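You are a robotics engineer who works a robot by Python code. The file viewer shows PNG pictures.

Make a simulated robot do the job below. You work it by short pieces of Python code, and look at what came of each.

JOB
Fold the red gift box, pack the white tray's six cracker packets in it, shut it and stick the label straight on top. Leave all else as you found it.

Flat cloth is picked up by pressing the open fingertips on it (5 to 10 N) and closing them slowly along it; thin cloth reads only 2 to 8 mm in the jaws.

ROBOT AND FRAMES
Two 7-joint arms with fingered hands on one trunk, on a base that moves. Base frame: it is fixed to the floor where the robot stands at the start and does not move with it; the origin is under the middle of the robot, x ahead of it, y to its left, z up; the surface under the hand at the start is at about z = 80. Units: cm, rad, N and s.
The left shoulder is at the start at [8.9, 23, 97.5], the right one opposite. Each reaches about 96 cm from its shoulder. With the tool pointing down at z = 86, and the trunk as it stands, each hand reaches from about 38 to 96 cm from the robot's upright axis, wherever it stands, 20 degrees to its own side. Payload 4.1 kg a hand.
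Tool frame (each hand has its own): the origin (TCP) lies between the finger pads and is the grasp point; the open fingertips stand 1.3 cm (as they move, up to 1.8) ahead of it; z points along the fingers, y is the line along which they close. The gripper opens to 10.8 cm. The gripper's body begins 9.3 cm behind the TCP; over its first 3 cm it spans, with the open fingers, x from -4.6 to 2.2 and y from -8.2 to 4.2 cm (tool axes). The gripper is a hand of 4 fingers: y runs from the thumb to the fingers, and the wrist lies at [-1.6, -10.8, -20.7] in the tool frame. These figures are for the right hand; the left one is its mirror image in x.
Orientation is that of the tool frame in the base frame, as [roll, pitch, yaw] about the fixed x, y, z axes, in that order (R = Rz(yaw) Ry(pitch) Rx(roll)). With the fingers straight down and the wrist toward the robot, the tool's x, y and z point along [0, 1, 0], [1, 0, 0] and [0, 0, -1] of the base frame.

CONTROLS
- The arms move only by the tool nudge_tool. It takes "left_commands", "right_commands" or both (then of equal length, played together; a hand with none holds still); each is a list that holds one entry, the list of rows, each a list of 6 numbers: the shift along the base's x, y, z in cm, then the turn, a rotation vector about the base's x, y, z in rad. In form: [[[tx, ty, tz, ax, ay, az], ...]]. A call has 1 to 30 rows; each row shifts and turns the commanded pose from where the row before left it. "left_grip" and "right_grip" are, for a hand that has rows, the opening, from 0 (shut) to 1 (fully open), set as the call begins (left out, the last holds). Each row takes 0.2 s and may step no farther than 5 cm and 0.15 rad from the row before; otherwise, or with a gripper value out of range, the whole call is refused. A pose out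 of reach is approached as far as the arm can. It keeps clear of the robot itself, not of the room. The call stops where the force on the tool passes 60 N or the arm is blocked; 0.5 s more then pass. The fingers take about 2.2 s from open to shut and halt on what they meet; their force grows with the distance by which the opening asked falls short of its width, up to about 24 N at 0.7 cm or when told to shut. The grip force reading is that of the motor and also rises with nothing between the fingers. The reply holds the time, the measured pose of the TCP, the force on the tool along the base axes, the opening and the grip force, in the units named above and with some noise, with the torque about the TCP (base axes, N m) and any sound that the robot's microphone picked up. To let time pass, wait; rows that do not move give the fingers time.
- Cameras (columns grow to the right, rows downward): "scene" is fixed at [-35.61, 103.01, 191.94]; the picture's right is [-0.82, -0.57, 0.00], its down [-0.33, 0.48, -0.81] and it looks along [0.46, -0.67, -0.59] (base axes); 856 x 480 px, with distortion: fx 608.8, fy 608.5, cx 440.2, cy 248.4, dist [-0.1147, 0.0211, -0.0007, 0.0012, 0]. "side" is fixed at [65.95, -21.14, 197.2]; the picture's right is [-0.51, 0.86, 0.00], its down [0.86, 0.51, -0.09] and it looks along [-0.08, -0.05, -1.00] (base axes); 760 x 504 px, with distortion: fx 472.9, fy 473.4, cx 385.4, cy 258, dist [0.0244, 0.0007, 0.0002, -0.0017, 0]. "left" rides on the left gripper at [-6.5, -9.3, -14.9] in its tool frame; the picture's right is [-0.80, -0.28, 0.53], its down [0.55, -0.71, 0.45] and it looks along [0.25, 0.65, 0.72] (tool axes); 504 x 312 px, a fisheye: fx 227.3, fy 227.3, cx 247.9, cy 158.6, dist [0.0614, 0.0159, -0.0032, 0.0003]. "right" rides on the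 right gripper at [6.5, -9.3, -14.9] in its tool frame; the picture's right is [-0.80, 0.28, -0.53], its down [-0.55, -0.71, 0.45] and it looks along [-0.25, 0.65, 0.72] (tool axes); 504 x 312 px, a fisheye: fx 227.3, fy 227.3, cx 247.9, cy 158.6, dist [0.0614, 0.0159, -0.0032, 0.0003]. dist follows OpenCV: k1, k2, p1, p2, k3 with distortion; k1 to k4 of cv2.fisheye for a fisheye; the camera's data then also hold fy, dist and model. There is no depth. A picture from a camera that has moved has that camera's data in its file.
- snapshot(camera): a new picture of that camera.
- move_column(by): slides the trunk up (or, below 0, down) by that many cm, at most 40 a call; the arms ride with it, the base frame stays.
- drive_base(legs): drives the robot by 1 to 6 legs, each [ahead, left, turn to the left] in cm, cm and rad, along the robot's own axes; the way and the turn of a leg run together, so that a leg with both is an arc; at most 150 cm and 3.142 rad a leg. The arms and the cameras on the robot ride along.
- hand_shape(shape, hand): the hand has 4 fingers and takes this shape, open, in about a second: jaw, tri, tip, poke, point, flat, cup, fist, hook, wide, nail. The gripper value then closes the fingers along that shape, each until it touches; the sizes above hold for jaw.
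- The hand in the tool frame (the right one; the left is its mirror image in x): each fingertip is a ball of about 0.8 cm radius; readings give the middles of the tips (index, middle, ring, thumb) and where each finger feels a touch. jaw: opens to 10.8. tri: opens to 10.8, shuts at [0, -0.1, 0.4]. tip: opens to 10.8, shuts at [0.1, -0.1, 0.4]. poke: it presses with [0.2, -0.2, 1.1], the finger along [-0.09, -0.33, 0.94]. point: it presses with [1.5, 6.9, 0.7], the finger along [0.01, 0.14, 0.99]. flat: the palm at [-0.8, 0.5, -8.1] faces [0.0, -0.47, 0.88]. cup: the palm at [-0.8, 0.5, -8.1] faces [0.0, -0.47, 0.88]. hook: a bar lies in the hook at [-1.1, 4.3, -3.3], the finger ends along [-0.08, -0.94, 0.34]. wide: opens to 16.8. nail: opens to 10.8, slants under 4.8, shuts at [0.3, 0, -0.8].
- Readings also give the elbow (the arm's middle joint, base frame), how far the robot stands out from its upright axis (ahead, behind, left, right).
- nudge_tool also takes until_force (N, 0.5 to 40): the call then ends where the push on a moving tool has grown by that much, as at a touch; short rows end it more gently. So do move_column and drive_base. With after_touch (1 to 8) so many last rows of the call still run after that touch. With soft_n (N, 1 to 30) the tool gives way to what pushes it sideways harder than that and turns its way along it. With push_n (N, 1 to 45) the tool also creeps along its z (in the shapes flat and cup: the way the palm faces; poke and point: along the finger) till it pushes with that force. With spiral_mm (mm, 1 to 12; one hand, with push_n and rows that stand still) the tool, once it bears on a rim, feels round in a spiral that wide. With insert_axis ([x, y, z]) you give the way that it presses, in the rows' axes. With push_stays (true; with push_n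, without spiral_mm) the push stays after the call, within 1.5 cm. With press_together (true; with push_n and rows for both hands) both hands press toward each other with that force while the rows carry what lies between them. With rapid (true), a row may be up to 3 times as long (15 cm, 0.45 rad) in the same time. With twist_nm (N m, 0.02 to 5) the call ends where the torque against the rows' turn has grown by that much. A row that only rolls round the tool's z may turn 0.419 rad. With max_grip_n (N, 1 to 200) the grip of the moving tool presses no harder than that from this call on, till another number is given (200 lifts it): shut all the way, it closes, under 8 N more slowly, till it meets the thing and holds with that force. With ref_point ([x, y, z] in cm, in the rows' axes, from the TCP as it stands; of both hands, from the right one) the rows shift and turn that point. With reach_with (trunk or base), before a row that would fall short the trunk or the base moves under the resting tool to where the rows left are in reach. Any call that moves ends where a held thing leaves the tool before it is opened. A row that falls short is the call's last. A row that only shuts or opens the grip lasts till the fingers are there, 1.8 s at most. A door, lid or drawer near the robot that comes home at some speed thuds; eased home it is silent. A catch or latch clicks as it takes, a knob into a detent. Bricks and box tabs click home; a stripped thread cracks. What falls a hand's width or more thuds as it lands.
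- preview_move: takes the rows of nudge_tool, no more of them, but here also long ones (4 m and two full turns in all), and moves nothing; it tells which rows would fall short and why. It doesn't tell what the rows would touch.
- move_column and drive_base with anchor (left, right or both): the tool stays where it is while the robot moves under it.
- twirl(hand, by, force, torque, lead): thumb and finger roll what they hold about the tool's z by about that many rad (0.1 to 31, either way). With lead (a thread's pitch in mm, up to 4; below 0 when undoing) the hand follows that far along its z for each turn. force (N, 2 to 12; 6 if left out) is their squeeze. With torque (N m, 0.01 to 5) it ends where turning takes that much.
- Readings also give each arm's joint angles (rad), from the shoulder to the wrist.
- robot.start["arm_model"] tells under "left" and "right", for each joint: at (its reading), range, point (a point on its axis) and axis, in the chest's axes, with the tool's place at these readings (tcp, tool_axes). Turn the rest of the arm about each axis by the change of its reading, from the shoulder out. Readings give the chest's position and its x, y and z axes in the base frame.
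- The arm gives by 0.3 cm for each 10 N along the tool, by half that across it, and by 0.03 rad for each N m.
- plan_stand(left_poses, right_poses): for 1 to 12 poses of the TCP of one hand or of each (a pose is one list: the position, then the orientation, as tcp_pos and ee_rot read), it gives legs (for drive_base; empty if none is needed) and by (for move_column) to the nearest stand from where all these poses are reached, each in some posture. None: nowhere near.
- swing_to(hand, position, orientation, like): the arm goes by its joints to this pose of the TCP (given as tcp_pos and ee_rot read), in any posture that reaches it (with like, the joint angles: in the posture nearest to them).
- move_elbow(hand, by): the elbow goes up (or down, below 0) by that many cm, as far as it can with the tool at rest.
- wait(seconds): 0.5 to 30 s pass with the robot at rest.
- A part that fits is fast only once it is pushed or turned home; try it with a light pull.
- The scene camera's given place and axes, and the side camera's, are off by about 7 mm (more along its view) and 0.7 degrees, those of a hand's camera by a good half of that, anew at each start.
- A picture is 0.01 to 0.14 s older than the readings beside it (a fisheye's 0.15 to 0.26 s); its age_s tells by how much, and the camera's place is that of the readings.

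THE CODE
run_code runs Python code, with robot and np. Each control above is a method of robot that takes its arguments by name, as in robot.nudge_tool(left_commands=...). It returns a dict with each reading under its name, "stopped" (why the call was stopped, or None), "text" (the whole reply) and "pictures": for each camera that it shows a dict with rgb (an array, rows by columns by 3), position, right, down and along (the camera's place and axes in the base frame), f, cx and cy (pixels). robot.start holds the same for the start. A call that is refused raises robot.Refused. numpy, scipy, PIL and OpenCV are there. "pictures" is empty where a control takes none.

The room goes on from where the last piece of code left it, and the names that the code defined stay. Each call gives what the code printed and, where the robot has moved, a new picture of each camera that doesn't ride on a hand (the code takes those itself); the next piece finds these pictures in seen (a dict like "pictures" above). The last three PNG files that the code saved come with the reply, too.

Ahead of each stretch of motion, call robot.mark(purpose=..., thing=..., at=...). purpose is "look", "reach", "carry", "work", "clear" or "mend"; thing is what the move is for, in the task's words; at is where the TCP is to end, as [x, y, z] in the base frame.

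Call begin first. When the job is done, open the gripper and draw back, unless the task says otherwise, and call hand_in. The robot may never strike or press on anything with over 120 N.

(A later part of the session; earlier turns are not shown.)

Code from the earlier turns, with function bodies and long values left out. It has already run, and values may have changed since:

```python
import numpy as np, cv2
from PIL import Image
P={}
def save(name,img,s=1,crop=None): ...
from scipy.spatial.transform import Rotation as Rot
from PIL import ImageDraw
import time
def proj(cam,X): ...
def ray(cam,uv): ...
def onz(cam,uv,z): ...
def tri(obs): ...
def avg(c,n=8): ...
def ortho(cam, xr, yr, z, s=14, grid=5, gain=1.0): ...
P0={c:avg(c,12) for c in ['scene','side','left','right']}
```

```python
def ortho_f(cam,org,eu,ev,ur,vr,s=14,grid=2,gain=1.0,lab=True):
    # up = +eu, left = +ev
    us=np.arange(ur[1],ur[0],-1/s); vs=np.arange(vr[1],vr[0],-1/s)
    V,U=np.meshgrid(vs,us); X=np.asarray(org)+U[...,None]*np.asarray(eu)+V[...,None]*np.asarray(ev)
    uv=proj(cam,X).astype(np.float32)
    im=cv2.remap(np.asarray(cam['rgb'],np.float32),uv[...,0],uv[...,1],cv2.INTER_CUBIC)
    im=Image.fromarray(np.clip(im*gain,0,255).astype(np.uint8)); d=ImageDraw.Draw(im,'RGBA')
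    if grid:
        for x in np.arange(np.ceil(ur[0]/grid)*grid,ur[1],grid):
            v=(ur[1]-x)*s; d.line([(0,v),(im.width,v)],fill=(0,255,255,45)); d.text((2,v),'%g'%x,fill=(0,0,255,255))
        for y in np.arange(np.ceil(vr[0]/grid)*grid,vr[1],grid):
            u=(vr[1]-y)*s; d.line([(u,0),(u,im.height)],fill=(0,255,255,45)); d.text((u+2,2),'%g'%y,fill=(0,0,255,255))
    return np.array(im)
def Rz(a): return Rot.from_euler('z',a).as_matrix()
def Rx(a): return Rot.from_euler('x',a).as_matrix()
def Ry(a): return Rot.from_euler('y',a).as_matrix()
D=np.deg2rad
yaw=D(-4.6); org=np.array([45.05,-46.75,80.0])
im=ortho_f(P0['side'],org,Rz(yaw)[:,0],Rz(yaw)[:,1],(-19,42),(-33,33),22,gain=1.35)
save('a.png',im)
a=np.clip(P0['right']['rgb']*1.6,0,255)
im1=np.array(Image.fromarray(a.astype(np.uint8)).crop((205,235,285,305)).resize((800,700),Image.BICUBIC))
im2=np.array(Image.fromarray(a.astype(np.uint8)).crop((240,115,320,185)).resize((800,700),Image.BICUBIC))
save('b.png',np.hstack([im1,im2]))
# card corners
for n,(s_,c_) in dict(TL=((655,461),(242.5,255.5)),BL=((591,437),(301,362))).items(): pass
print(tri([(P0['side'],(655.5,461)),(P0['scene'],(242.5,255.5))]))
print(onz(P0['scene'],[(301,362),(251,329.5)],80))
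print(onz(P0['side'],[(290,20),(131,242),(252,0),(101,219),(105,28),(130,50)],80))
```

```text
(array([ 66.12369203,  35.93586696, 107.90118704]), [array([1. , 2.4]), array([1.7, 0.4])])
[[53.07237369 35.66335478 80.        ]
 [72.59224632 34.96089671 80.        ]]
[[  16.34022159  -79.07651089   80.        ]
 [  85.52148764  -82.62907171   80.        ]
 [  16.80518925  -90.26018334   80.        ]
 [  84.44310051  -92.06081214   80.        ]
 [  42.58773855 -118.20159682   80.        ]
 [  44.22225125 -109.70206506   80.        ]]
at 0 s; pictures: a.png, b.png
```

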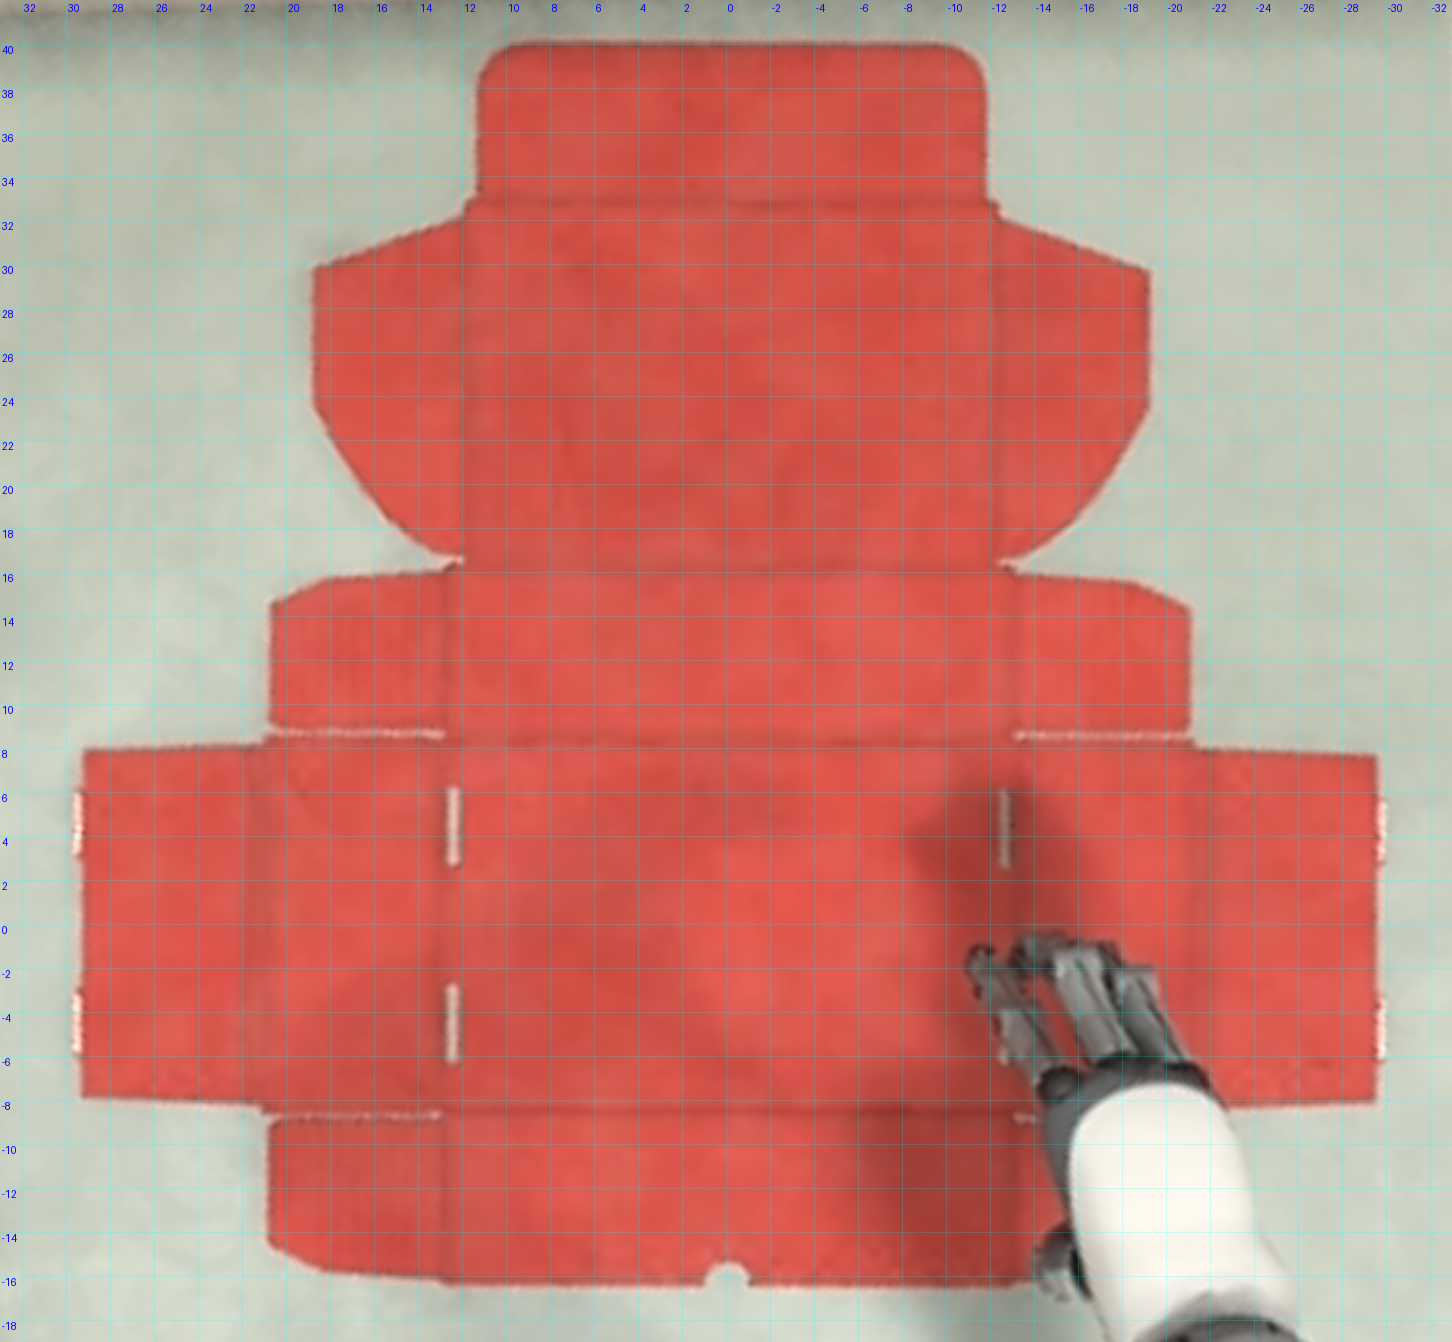

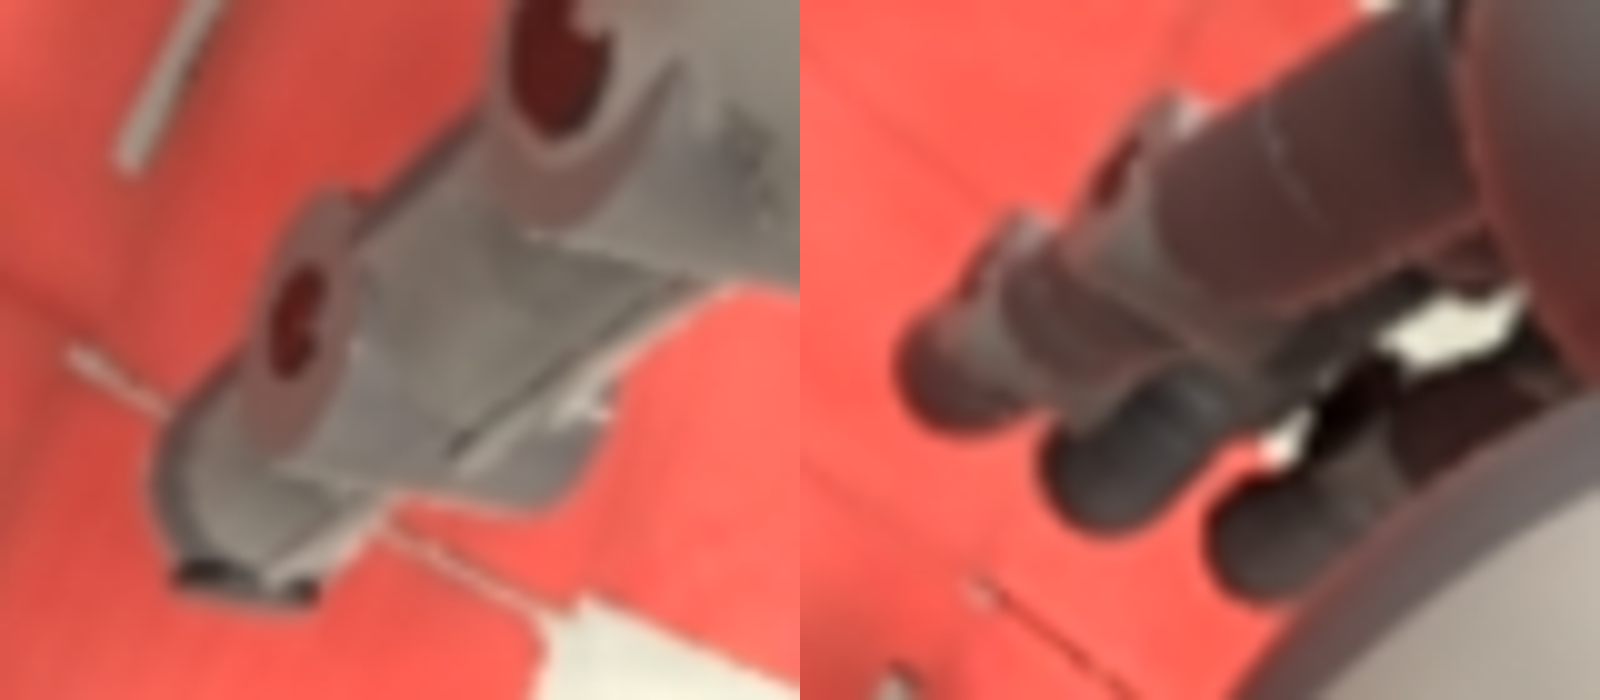

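```python
from scipy.optimize import least_squares
AM=robot.start['arm_model']
def fk(h,q):
    m=AM[h]; R=np.eye(3); t=np.zeros(3); pts=[]
    for i in range(7):
        p=np.array(m['point'][i]); a=np.array(m['axis'][i]); a=a/np.linalg.norm(a)
        pts.append(R@p+t)
        Ri=Rot.from_rotvec(a*(q[i]-m['at'][i])).as_matrix()
        t=t+R@(p-Ri@p); R=R@Ri
    return R@np.array(m['tcp'])+t, R@np.array(m['tool_axes']).T, np.array(pts)
R0=np.array([[0,1,0],[1,0,0],[0,0,-1.]])
def ik(h,p,R,chest,q0=None,w=0.02,n=1):
    # chest=(pos,Rmat)
    pc=chest[1].T@(np.array(p)-chest[0]); Rc=chest[1].T@R
    lo,hi=np.array(AM[h]['range']).T; best=None
    for k in range(n):
        qs=np.clip(q0,lo+1e-3,hi-1e-3) if (q0 is not None and k==0) else np.random.uniform(lo+.2,hi-.2)
        qr=np.array(q0) if q0 is not None else (lo+hi)/2
        def f(q):
            a,B,_=fk(h,q); return np.r_[a-pc,20*Rot.from_matrix(B@Rc.T).as_rotvec(),w*(q-qr)]
        s=least_squares(f,qs,bounds=(lo,hi),max_nfev=60)
        e=np.linalg.norm(s.fun[:6])
        if best is None or s.cost<best[2]: best=(s.x,e,s.cost)
    q=best[0]; pts=fk(h,q)[2]@chest[1].T+chest[0]
    return q,best[1],pts
for h in ['left','right']:
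    p,R,pts=fk(h,AM[h]['at']); print(h,p,np.round(np.linalg.norm(np.diff(pts,axis=0),axis=1),1)); print(np.round((pts-p)@R,1))
def ori(yaw=0,tilt=0,roll=0):
    # yaw about z; tilt>0 swings the fingers forward (away from the wrist); roll about the forward axis
    return Rz(D(yaw))@Rx(D(roll))@Ry(-D(tilt))@R0
def eul(R): return Rot.from_matrix(R).as_euler('xyz').tolist()
def ikm(h,p,R,chest,n=8):
    # best margin
    lo,hi=np.array(AM[h]['range']).T
    pc=chest[1].T@(np.array(p)-chest[0]); Rc=chest[1].T@R; out=[]
    for k in range(n):
        def f(q):
            a,B,_=fk(h,q); return np.r_[a-pc,20*Rot.from_matrix(B@Rc.T).as_rotvec(),0.3*((q-(lo+hi)/2)/((hi-lo)/2))**3]
        s=least_squares(f,np.random.uniform(lo+.5,hi-.5),bounds=(lo,hi),max_nfev=50); out.append((s.cost,s.x,np.linalg.norm(s.fun[:6])))
    out.sort(key=lambda t:t[0]); q=out[0][1]
    return q,out[0][2],np.min(np.minimum(q-lo,hi-q)),fk(h,q)[2]@chest[1].T+chest[0]
t0=time.time()
for bx,bz in [(-55,10),(-55,25),(-48,25)]:
    chest=(np.array([bx,0,14.3+bz]),np.eye(3)); print('---',bx,bz)
    for nm,p,R in [('front',(-16,-6,1),ori(0,20)),('frontup',(-3,-6,8),ori(0,20)),('side',(0,-29,1),ori(90,20)),('sidein',(0,-8,8),ori(90,0)),('hold',(2,-4,1),ori(90,0)),('backear',(12,-20,1),ori(90,20)),('inside',(0,-10,3),ori(0,0)),('lid',(10,-15,22),ori(45,40))]:
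        q,e,m,pts=ikm('right',p,R,chest,4); print(nm,np.round(q,2),round(e,2),round(m,2),np.round(pts[3]))
print(time.time()-t0)
```

```text
left [56.47 -4.11 16.06] [ 7.4 11.5 27.  11.  23.4  5.5]
[[ 20.9 -49.8  15.8]
 [ 27.3 -47.9  12.6]
 [ 29.7 -38.7   6.2]
 [ 32.3 -17.   -9.6]
 [ 24.3 -11.9 -15.3]
 [  1.6 -10.8 -20.7]
 [  1.6  -7.5 -16.3]]
right [ 38.47 -54.64  -1.4 ] [ 7.4 11.5 27.  11.  23.4  5.5]
[[ 38.3 -31.7  -1.8]
 [ 31.1 -32.9  -2.1]
 [ 19.9 -35.5  -1.5]
 [ -6.9 -39.1  -1.8]
 [ -5.2 -30.1  -8. ]
 [ -1.6 -10.8 -20.7]
 [ -1.6  -7.5 -16.3]]
--- -55 10
front [-0.21 -0.36 -0.93  2.51 -0.92 -1.58  0.13] 0.08 0.0 [-53.  -8. -10.]
frontup [ 1.06  0.67 -1.2   2.51  0.26 -2.01  1.62] 0.24 0.0 [-14. -39.  13.]
side [ 0.53  1.11 -0.28  1.8   2.11 -1.35 -1.01] 0.0 0.65 [-31. -56.  12.]
sidein [ 1.25  1.02 -0.99  2.06  1.8  -1.09 -0.31] 0.0 0.45 [-17. -48.  25.]
hold [ 1.18  0.87 -1.07  1.97  1.64 -1.04 -0.31] 0.0 0.54 [-14. -44.  20.]
backear [ 1.04  0.96 -1.11  1.1  -0.68  1.2   1.59] 0.01 0.8 [-18. -48.  18.]
inside [ 1.47  0.99 -1.57  2.39  0.78 -1.42  1.85] 0.01 0.12 [-15. -45.  30.]
lid [ 1.3   1.42 -1.37  2.08  0.14 -0.14  1.53] 0.0 0.43 [-27. -56.  32.]
--- -55 25
front [-0.23  0.17 -0.98  2.27 -0.82 -1.31  0.82] 0.0 0.24 [-55. -28.   2.]
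frontup [ 0.18  0.09 -0.77  2.2  -0.51 -1.53  0.7 ] 0.0 0.31 [-39. -25.   2.]
side [ 0.7   1.15 -1.18  1.32 -0.56  1.05  1.24] 0.0 0.96 [-28. -55.  29.]
sidein [ 0.93  0.84 -0.98  1.59 -1.45  1.09  2.31] 0.0 0.7 [-18. -46.  27.]
hold [ 0.94  0.73 -1.12  1.83  1.42 -0.96 -0.45] 0.0 0.68 [-17. -42.  25.]
backear [ 0.88  0.76 -1.07  0.84 -0.75  1.21  1.35] 0.01 0.8 [-18. -44.  24.]
inside [ 0.7   0.69 -1.14  2.17  0.29 -1.6   1.41] 0.01 0.34 [-22. -43.  18.]
lid [ 0.79  1.21 -1.07  1.98 -0.12 -0.15  1.43] 0.0 0.53 [-27. -56.  32.]
--- -48 25
front [-0.39  0.23 -1.11  2.33 -1.   -1.28  0.88] 0.0 0.18 [-55. -29.   4.]
frontup [-0.01  0.03 -0.86  2.33 -0.68 -1.53  0.61] 0.01 0.18 [-40. -23.   1.]
side [ 0.54  1.28 -1.11  1.56 -0.59  0.94  1.24] 0.0 0.95 [-27. -58.  30.]
sidein [ 0.89  0.97 -1.06  2.25  1.38 -0.99 -0.22] 0.0 0.27 [-14. -50.  29.]
hold [ 0.85  0.8  -1.14  2.07  1.25 -0.95 -0.26] 0.0 0.44 [-12. -45.  24.]
backear [ 0.81  0.97 -1.2   1.23 -0.64  0.99  1.38] 0.0 1.02 [-16. -50.  26.]
inside [ 0.15  0.09 -0.63  2.24 -0.25 -1.79  0.59] 0.01 0.22 [-33. -25.   2.]
lid [ 0.7   1.32 -1.07  2.15 -0.42 -0.21  1.71] 0.0 0.36 [-24. -58.  34.]
10.856806516647339
at 0 s; pictures: none, as the robot has not moved
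```

```python
from scipy.spatial.transform import Slerp
from scipy.interpolate import PchipInterpolator, CubicSpline
S=dict(robot.start)
def upd(r):
    global S
    S={**S,**{k:v for k,v in r.items() if k!='pictures'}}; return r
def pose(h): return np.array(S[h+'_tcp_pos'],float), Rot.from_euler('xyz',S[h+'_ee_rot']).as_matrix()
def chest(): return np.array(S['chest position']), np.array(S['chest axes']).T
def rep(r,hs=('left','right')):
    print('t',r.get('time'),'stopped:',r.get('stopped'))
    for h in hs:
        print(' ',h,r[h+'_tcp_pos'],r[h+'_ee_rot'],'F',r[h+'_ft_force'],'op',r[h+'_opening'],r[h+'_finger_force'],'q',r[h+'_joint angles'])
    ex=[l for l in r['text'].split('\n') if not any(l.startswith(k) for k in ('time','left_tcp','right_tcp','left_ee','right_ee','left_ft','right_ft','left_wr','right_wr','left_op','right_op','left_finger_f','right_finger_f','left_sh','right_sh','left_fingertips','right_fingertips','left_joint','right_joint','left_el','right_el','trunk tr','robot x','stands out','chest'))]
    if ex: print('  |',' | '.join(ex))
robot.mark(purpose='reach',thing='red gift box blank',at=[39.0,-55.1,92.5])
r=upd(robot.move_column(by=27,anchor='right')); rep(r)
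if not r['stopped']:
    r=upd(robot.drive_base(legs=[[-8,-42,0]],anchor='right')); rep(r)
print(r['text'])
```

```text
t 4.5 stopped: None
  left [57.13, -4.51, 136.88] [-3.14, -0.001, 1.57] F [0.9, -0.4, 0.6] op 10.78 0.0 q [2.103, 0.675, -1.121, 1.326, -1.649, 1.737, -2.037]
  right [38.94, -55.04, 92.46] [-3.141, -0.001, 1.571] F [-0.4, 0.5, 0.3] op 10.78 0.0 q [-0.625, 1.147, 0.466, 2.313, 1.018, -1.047, 0.386]
t 7.2 stopped: None
  left [55.26, -14.09, 136.96] [-3.14, -0.001, 1.57] F [-1.5, 0.3, 0.6] op 10.78 0.1 q [2.105, 0.675, -1.119, 1.326, -1.649, 1.737, -2.037]
  right [39.0, -55.05, 92.5] [-3.141, 0.001, 1.573] F [0.3, -0.3, 0.2] op 10.78 0.0 q [-0.449, 1.152, 0.218, 2.491, 0.78, -1.189, 0.674]
  | cut short: leg 1
time: 7.2
left_tcp_pos: [55.26, -14.09, 136.96]
left_ee_rot: [-3.14, -0.001, 1.57]
left_ft_force: [-1.5, 0.3, 0.6]
left_wrist_torque: [0.03, -0.03, 0.01]
left_opening: 10.78
left_finger_force: 0.1
left_shape: jaw
left_fingertips: [[-0.89, 6.11, 0.4], [0.98, 6.2, 0.42], [2.77, 6.2, 0.03], [0.7, -6.15, 0.25]]
left_joint angles: [2.105, 0.675, -1.119, 1.326, -1.649, 1.737, -2.037]
left_elbow: [37.98, 18.72, 146.71]
right_tcp_pos: [39.0, -55.05, 92.5]
right_ee_rot: [-3.141, 0.001, 1.573]
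right_ft_force: [0.3, -0.3, 0.2]
right_wrist_torque: [0.0, -0.03, -0.03]
right_opening: 10.78
right_finger_force: 0.0
right_shape: jaw
right_fingertips: [[0.88, 6.1, 0.44], [-0.87, 6.22, 0.44], [-2.79, 6.17, -0.02], [-0.75, -6.11, 0.2]]
right_joint angles: [-0.449, 1.152, 0.218, 2.491, 0.78, -1.189, 0.674]
right_elbow: [-3.6, -68.46, 107.6]
trunk travel left (down, up): [-71.9, 22.1]
robot x, y, heading: [-1.82, -9.73, -0.005]
stands out: [65.3, 28.9, 35.2, 67.3]
chest position: [-1.45, -9.74, 121.17]
chest axes: [[1.0, 0.0, -0.0028], [0.0, 1.0, 0.0015], [0.0028, -0.0015, 1.0]]
cut short: leg 1
at 7 s; pictures: scene, side
```

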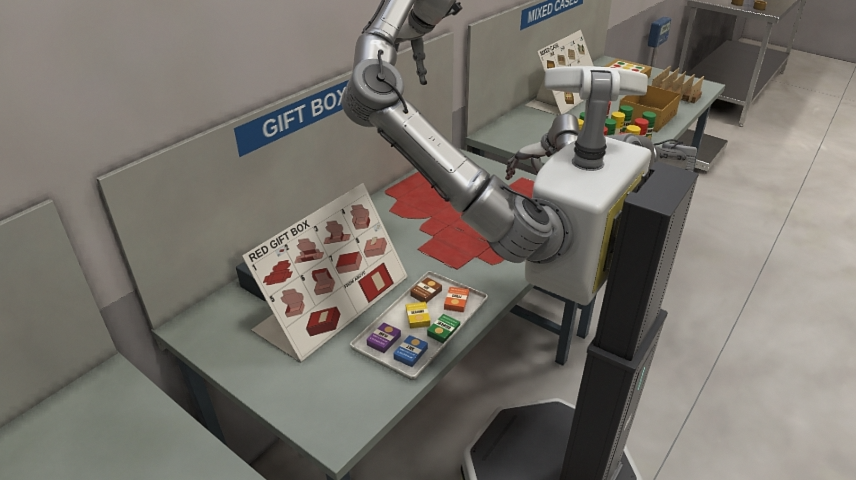

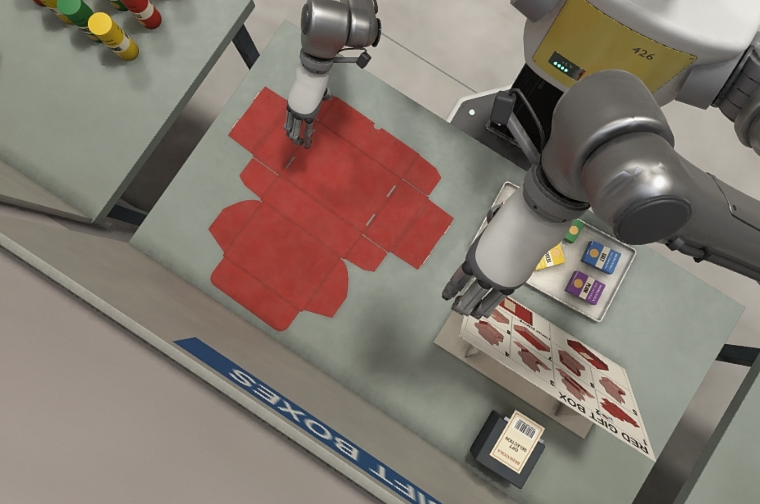

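```python
P1={c:avg(c,12) for c in ['scene','side','left']}
TL=np.array([66.1,35.9,107.9]); BL=onz(P1['scene'],[(301,362)],80)[0]; BR=onz(P1['scene'],[(407.5,276)],80)[0]
TLs=tri([(P1['side'],(655.5,461)),(P1['scene'],(242.5,255.5))])[0]
print(BL,BR)
ev=(BL-BR)/np.linalg.norm(BL-BR); eu=TLs-BL; eu-=ev*(eu@ev); print(np.linalg.norm(eu)); eu/=np.linalg.norm(eu)
save('a.png',ortho_f(P1['scene'],BR,eu,ev,(-1,32),(-1,44),32,grid=0,gain=1.25))
save('b.png',P1['left'],3)
save('c.png',P1['scene'],7,(340,260,500,390))
```

```text
[53.07237369 35.66335478 80.        ] [51.86685713 -7.35950927 80.        ]
30.797409191228443
at 7 s; pictures: a.png, b.png, c.png
```

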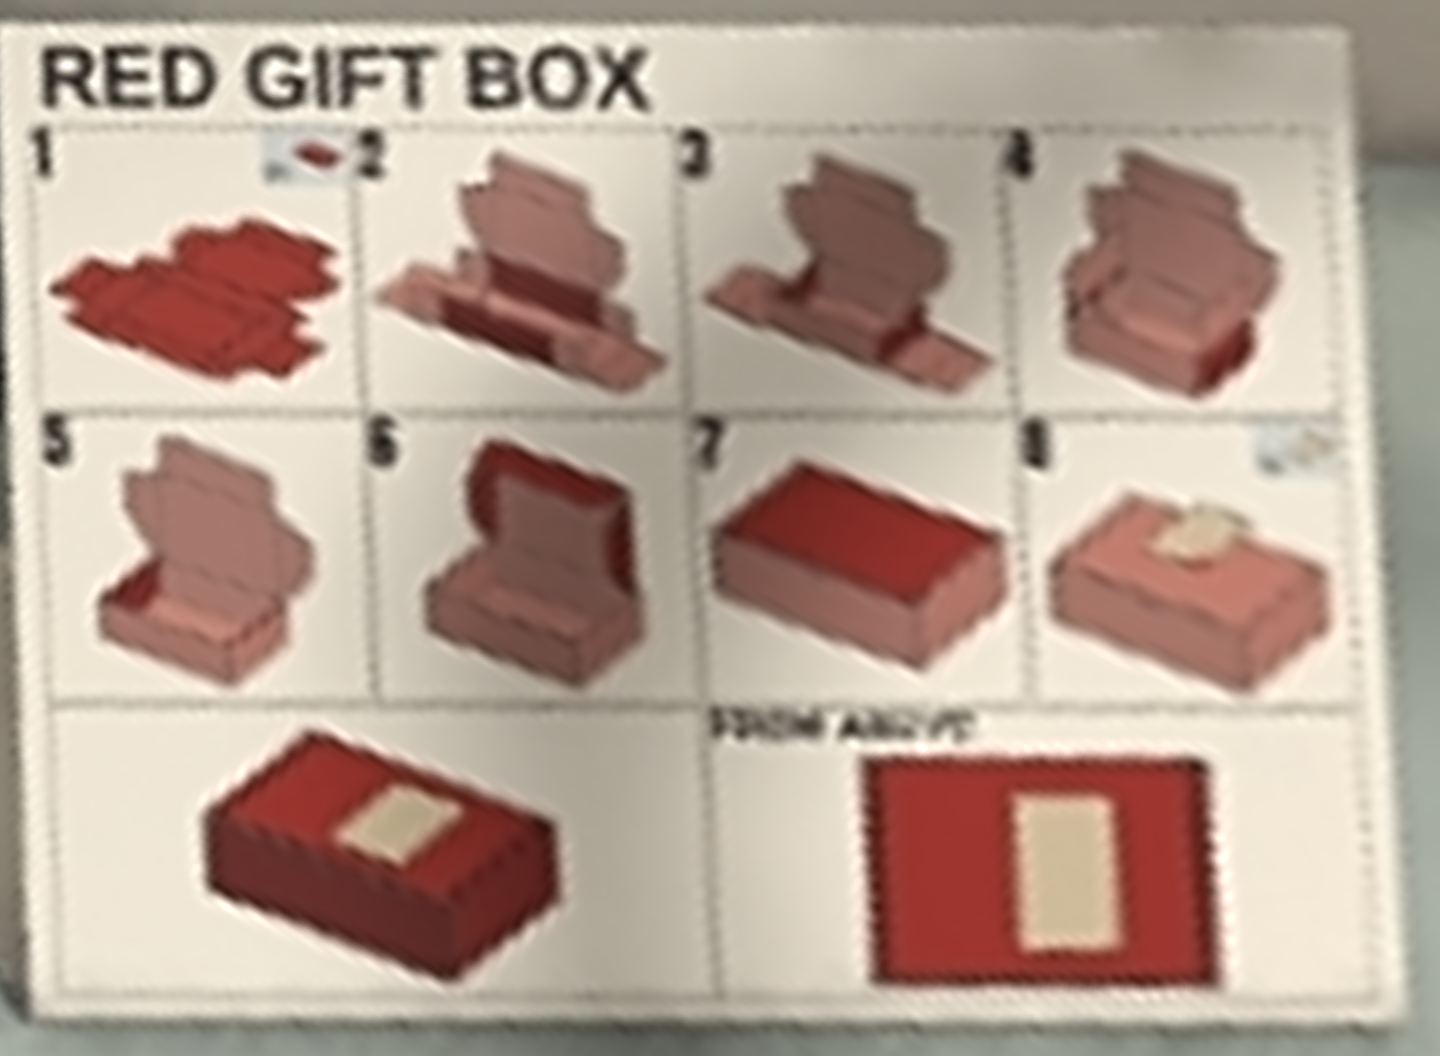

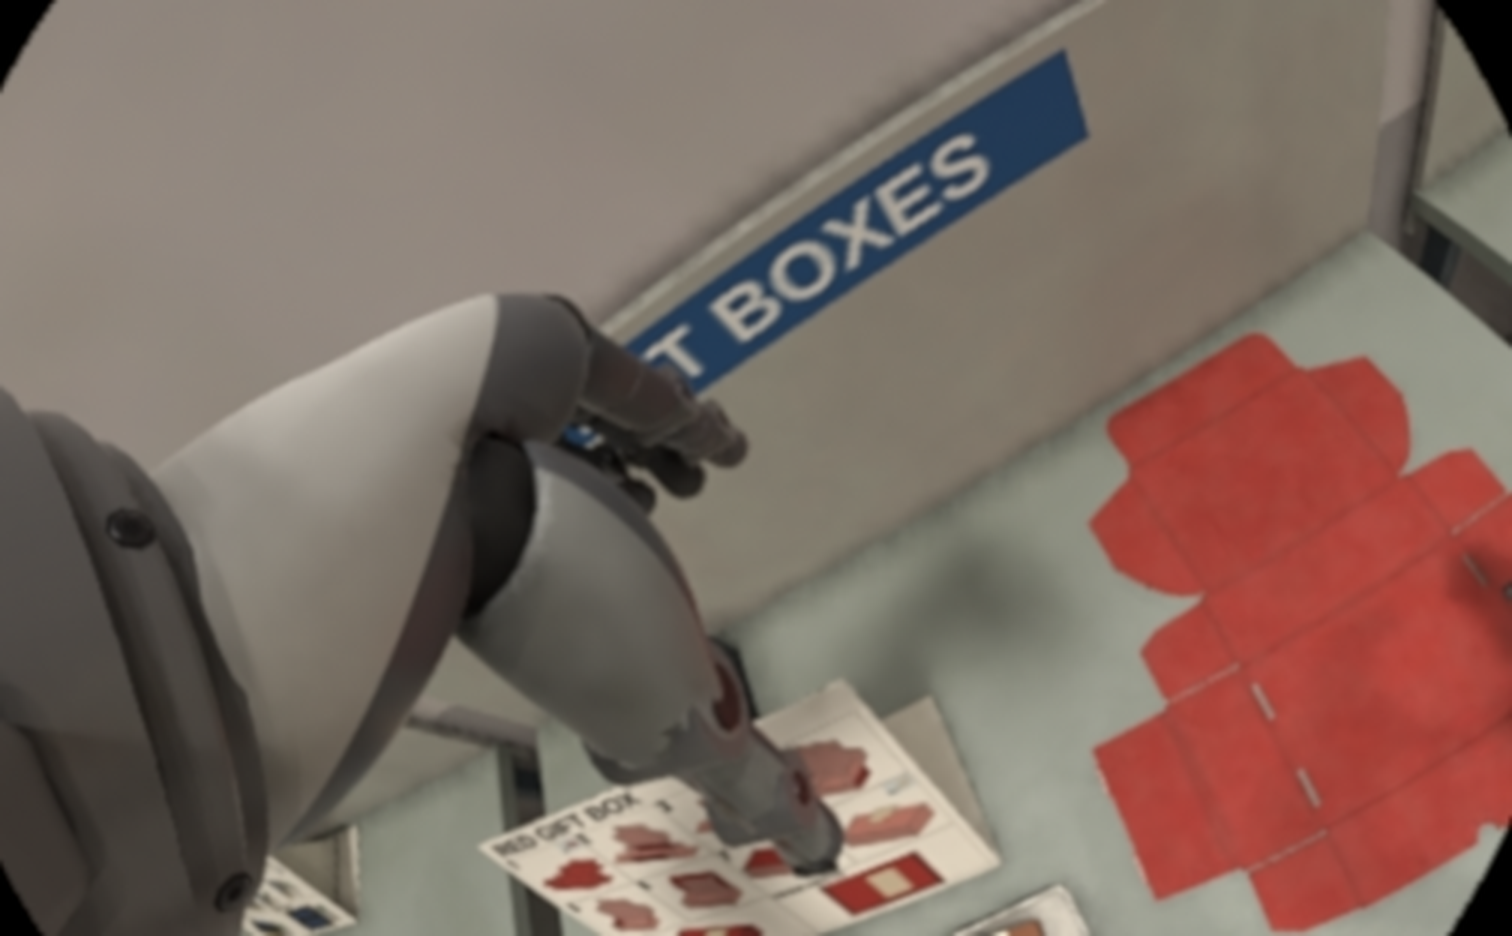

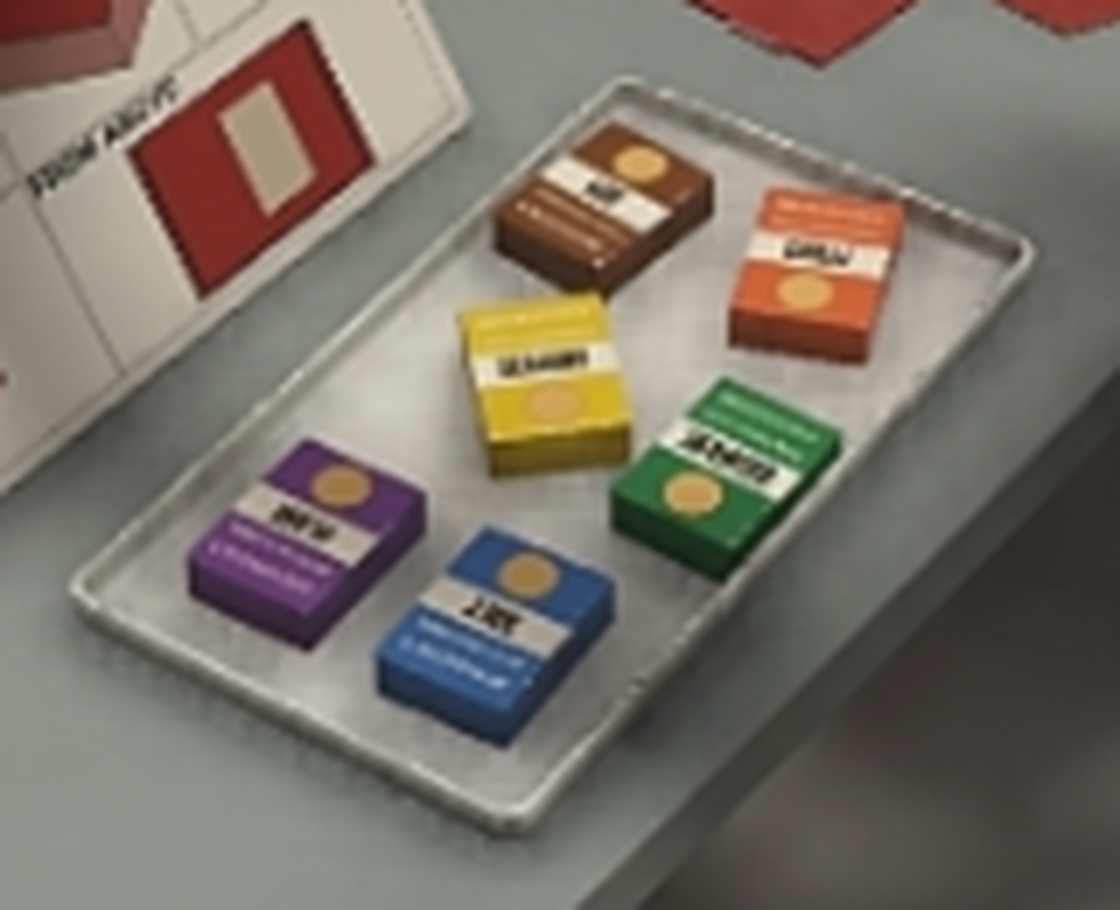

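```python
robot.mark(purpose='reach',thing='red gift box blank',at=[30.0,-87.0,92.5])
r=upd(robot.drive_base(legs=[[-9.0,-32.3,0]])); rep(r); print(r['robot x, y, heading'])
r=upd(robot.hand_shape(shape='nail',hand='right')); print(r['right_fingertips'],r['right_opening'])
P2={c:avg(c,10) for c in ['scene','side','left','right']}
save('a.png',P2['right'],2.5); save('b.png',P2['left'],2.5)
save('c.png',ortho(P2['side'],(15,55),(-20,35),82.5,24,gain=1.1))
```

```text
t 9.9 stopped: None
  left [46.18, -46.65, 137.01] [-3.14, -0.003, 1.57] F [-0.6, 0.4, -0.6] op 10.78 0.1 q [2.107, 0.672, -1.121, 1.325, -1.649, 1.738, -2.037]
  right [29.95, -87.58, 92.53] [-3.14, -0.002, 1.572] F [0.4, 0.0, 0.2] op 10.78 0.0 q [-0.45, 1.152, 0.22, 2.489, 0.782, -1.187, 0.672]
[-10.71, -41.85, -0.004]
[[-0.07, 5.71, 0.36], [-0.99, -0.32, -4.86], [-2.74, -0.81, -5.41], [-0.75, -6.11, 0.2]] 10.39
at 11 s; pictures: scene, side, a.png, b.png, c.png
```

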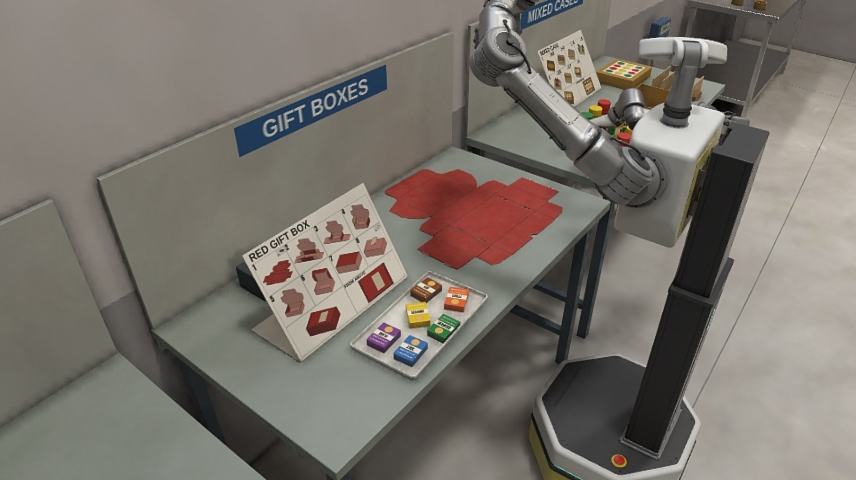

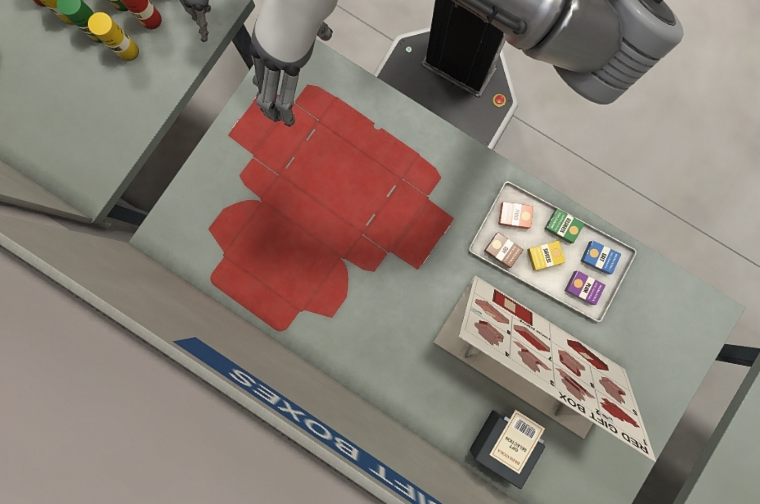

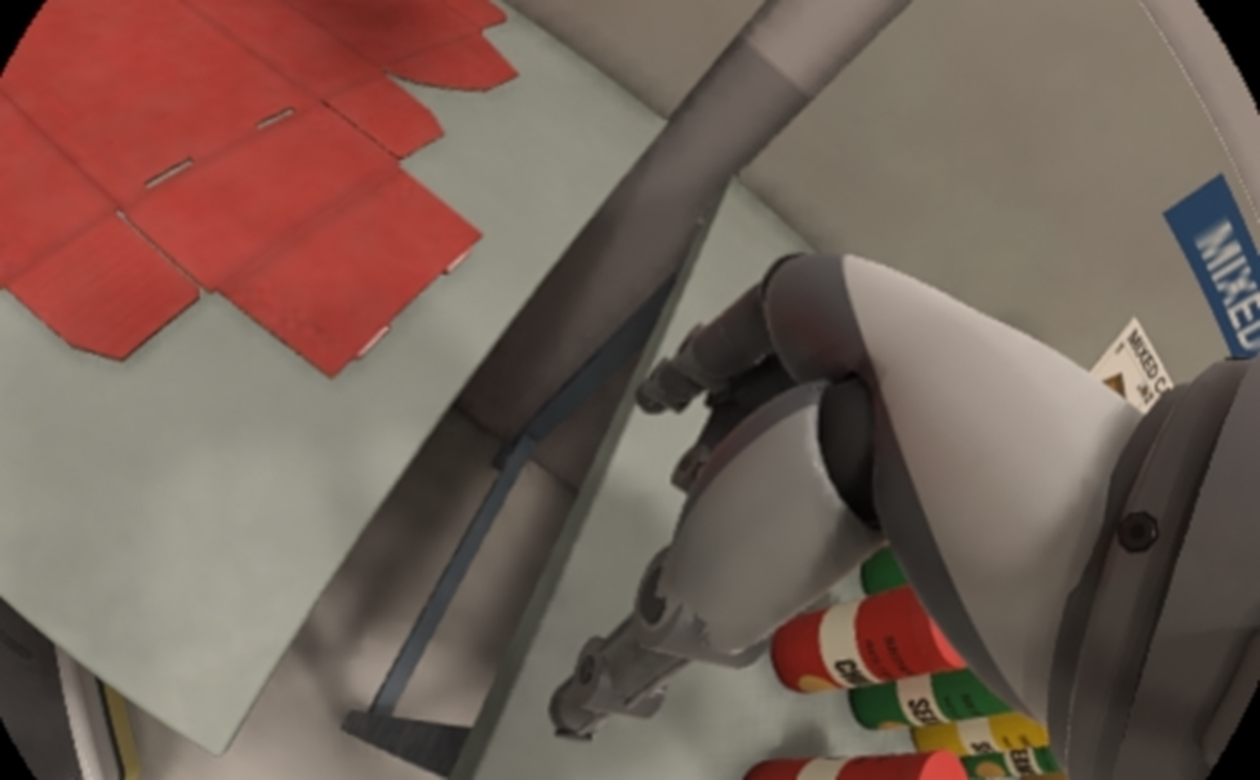

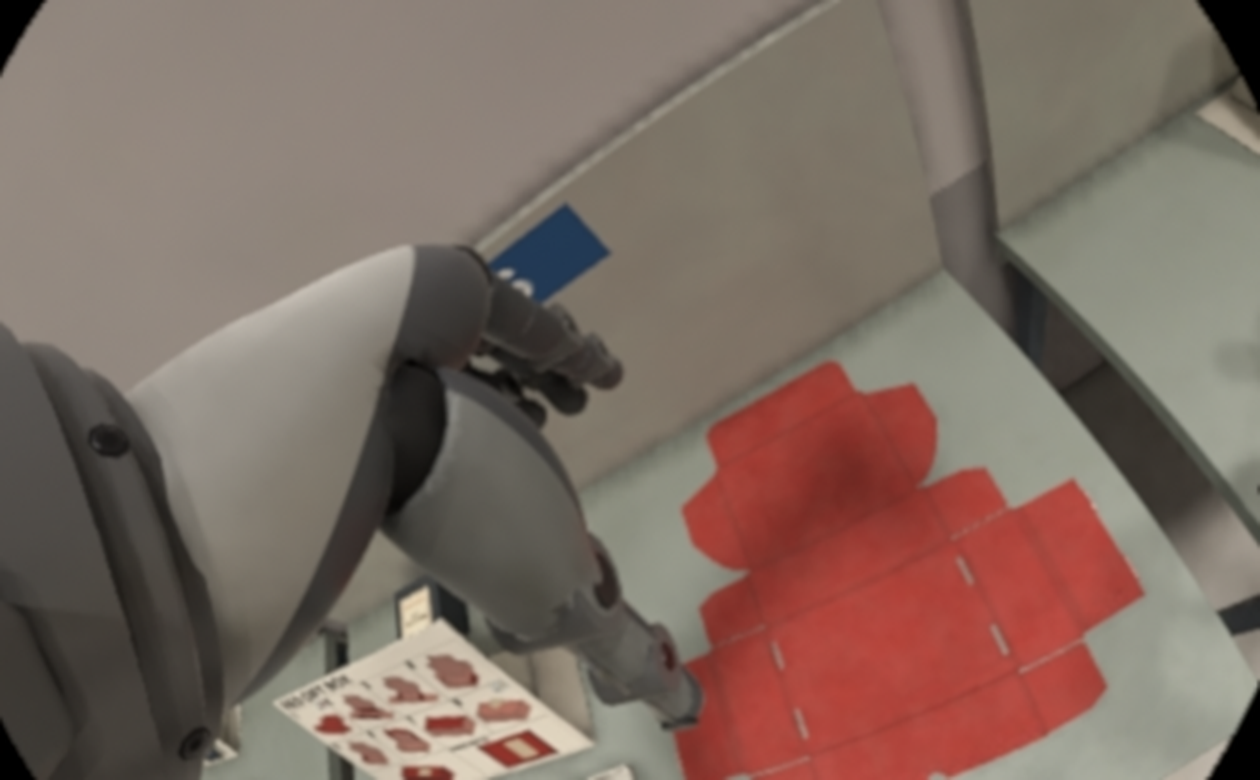

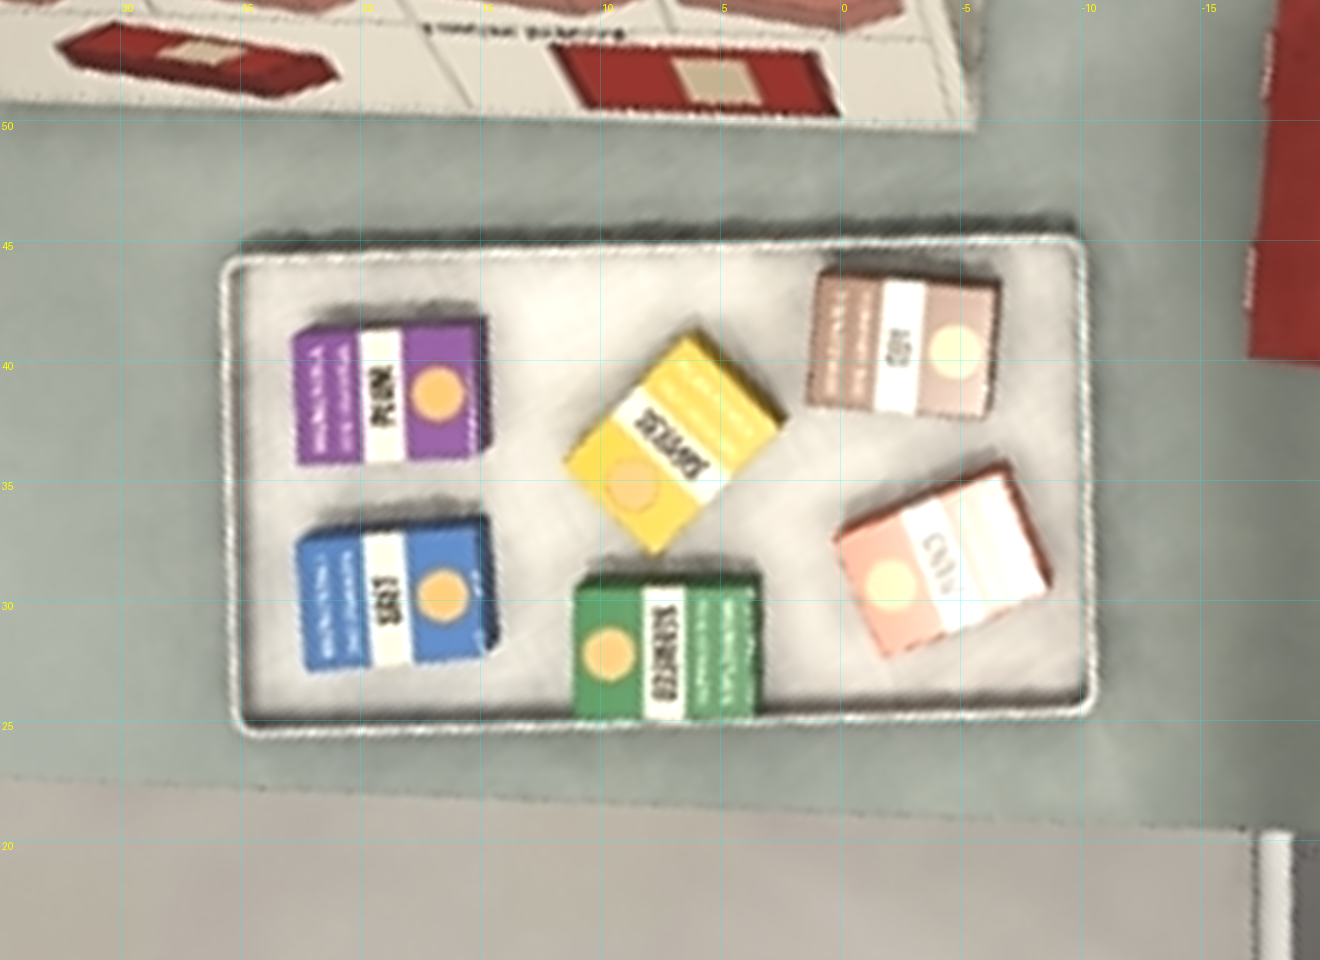

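```python
BOX=dict(o=np.array([45.2,-46.8,80.0]),yaw=-4.65)
def B(u,v,w): return BOX['o']+Rz(D(BOX['yaw']))@np.array([u,v,w],float)
def toB(p): return (np.asarray(p)-BOX['o'])@Rz(D(BOX['yaw']))
def OB(yaw=0,tilt=0,roll=0): return ori(yaw+BOX['yaw'],tilt,roll)
def dense(way,smooth=True,m=400):
    P=np.array([w[0] for w in way],float); Rs=Rot.from_matrix(np.array([w[1] for w in way]))
    seg=[max(np.linalg.norm(P[i+1]-P[i])/5,(Rs[i+1]*Rs[i].inv()).magnitude()/0.15,1e-3) for i in range(len(P)-1)]
    s=np.r_[0,np.cumsum(seg)]; t=np.linspace(0,s[-1],m)
    Pd=PchipInterpolator(s,P)(t) if (smooth and len(P)>2) else np.array([np.interp(t,s,P[:,k]) for k in range(3)]).T
    return Pd,Slerp(s,Rs)(np.clip(t,0,s[-1]))
def sample(way,n=None,step=4.0,rstep=0.125,ease=True,smooth=True):
    Pd,Rd=dense(way,smooth)
    c=np.r_[0,np.cumsum(np.maximum(np.maximum(np.linalg.norm(np.diff(Pd,axis=0),axis=1)/step,(Rd[1:]*Rd[:-1].inv()).magnitude()/rstep),1e-9))]
    if n is None:
        n=int(np.ceil(c[-1]))+(2 if ease and c[-1]>1.5 else 0); n=max(n,1)
    w=np.ones(n)
    if ease and n>=4: w[0]=w[-1]=0.35; w[1]=w[-2]=0.75
    k=np.r_[0,np.cumsum(w)]/w.sum()*c[-1]; idx=np.interp(k,c,np.arange(len(c)))
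    P=np.array([np.interp(idx,np.arange(len(c)),Pd[:,j]) for j in range(3)]).T
    return P,Slerp(np.arange(len(c)),Rd)(idx)
def torows(P,R): return np.c_[np.diff(P,axis=0),(R[1:]*R[:-1].inv()).as_rotvec()].round(4).tolist()
CMD={}
def cur(h):
    p,R=pose(h)
    if h in CMD and np.linalg.norm(CMD[h][0]-p)<1.0 and Rot.from_matrix(CMD[h][1]@R.T).magnitude()<0.08: return CMD[h]
    return p,R
def plan(left=None,right=None,n=None,**k):
    W={h:[cur(h)]+list(w) for h,w in (('left',left),('right',right)) if w is not None}
    if n is None: n=max(len(sample(w,**k)[0])-1 for w in W.values())
    return {h:sample(w,n=n,**k) for h,w in W.items()}
def prev(pl):
    n=len(next(iter(pl.values()))[0])-1
    kw={}
    for h,(P,R) in pl.items():
        if n>30:
            i=np.round(np.linspace(0,n,31)).astype(int); P=P[i]; R=R[i]
        kw[h+'_commands']=[torows(P,R)]
    r=robot.preview_move(**kw); print(n,'rows:',r['text']); return r
LOG=[]
def run(pl,lg=None,rg=None,quiet=False,**kw):
    n=len(next(iter(pl.values()))[0])-1; r=None
    nch=int(np.ceil(n/30)); cuts=np.round(np.linspace(0,n,nch+1)).astype(int)
    for a,b in zip(cuts[:-1],cuts[1:]):
        k=dict(kw)
        for h,(P,R) in pl.items(): k[h+'_commands']=[torows(P[a:b+1],R[a:b+1])]
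        if lg is not None: k['left_grip']=lg
        if rg is not None: k['right_grip']=rg
        r=upd(robot.nudge_tool(**k)); LOG.append({x:y for x,y in r.items() if x!='pictures'})
        for h,(P,R) in pl.items():
            if r['stopped'] or 'push_n' in kw or 'soft_n' in kw: CMD.pop(h,None)
            else: CMD[h]=(P[b],R[b].as_matrix())
        if r['stopped']: break
    if not quiet: rep(r,list(pl.keys()))
    return r
def tips(h):
    p,R=pose(h); return p+np.array(S[h+'_fingertips'])@R.T
def mark(purpose,thing,at): robot.mark(purpose=purpose,thing=thing,at=[round(float(x),1) for x in at])
pl=plan(left=[(B(-15.8,8,5.0),OB(0,20))],right=[(B(-3,-18,11),OB(55)),(B(2.5,-5,3.0),OB(90))])
prev(pl)
for h,(P,R) in pl.items():
    q=np.array(S[h+'_joint angles'])
    for i in range(0,len(P),2):
        q,e,pts=ik(h,P[i],R[i].as_matrix(),chest(),q,w=0.3); print(h,i,np.round(q,2),round(e,2),np.round(pts[3]))
```

```text
16 rows: every row is in reach
left fingertips at the last pose, as now bent (base frame): [[35.7, -38.9, 86.9], [35.9, -37.0, 86.9], [35.9, -35.2, 87.3], [24.3, -36.4, 82.8]]
right fingertips at the last pose, as now bent (base frame): [[47.6, -46.2, 82.8], [48.1, -52.4, 88.1], [49.8, -53.0, 88.6], [47.3, -58.1, 83.0]]
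left 0 [ 2.1   0.67 -1.12  1.32 -1.65  1.73 -2.04] 0.0 [ 29. -14. 147.]
left 2 [ 2.05  0.71 -1.13  1.49 -1.68  1.7  -1.93] 0.0 [ 30. -12. 145.]
left 4 [ 1.96  0.76 -1.15  1.76 -1.76  1.65 -1.74] 0.0 [ 31. -10. 142.]
left 6 [ 1.88  0.77 -1.2   1.99 -1.88  1.63 -1.55] 0.0 [ 32.  -8. 140.]
left 8 [ 1.79  0.74 -1.27  2.18 -2.05  1.65 -1.36] 0.0 [ 33.  -8. 136.]
left 10 [ 1.69  0.67 -1.37  2.32 -2.25  1.72 -1.2 ] 0.0 [ 35. -10. 132.]
left 12 [ 1.57  0.57 -1.52  2.41 -2.5   1.83 -1.07] 0.0 [ 36. -12. 125.]
left 14 [ 1.43  0.47 -1.72  2.43 -2.76  1.92 -0.98] 0.0 [ 36. -13. 119.]
left 16 [ 1.42  0.39 -1.88  2.39 -2.86  1.95 -0.86] 0.0 [ 36. -16. 117.]
right 0 [-0.44  1.15  0.21  2.48  0.78 -1.18  0.67] 0.0 [ -12. -101.  108.]
right 2 [-0.34  1.18  0.11  2.49  0.8  -1.17  0.63] 0.0 [ -10. -101.  107.]
right 4 [-0.13  1.18 -0.09  2.49  0.85 -1.19  0.54] 0.0 [  -4. -101.  106.]
right 6 [ 0.09  1.13 -0.26  2.45  0.91 -1.21  0.41] 0.0 [   2. -100.  104.]
right 8 [ 0.27  1.05 -0.39  2.38  0.99 -1.23  0.26] 0.0 [  7. -98. 103.]
right 10 [ 0.42  0.96 -0.5   2.28  1.08 -1.25  0.08] 0.0 [ 12. -95. 102.]
right 12 [ 0.54  0.85 -0.6   2.14  1.17 -1.24 -0.13] 0.0 [ 17. -92. 101.]
right 14 [ 0.63  0.74 -0.69  1.96  1.25 -1.24 -0.38] 0.0 [ 20. -88. 100.]
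right 16 [ 0.67  0.68 -0.73  1.85  1.3  -1.25 -0.53] 0.0 [ 22. -85. 100.]
at 11 s; pictures: scene, side
```

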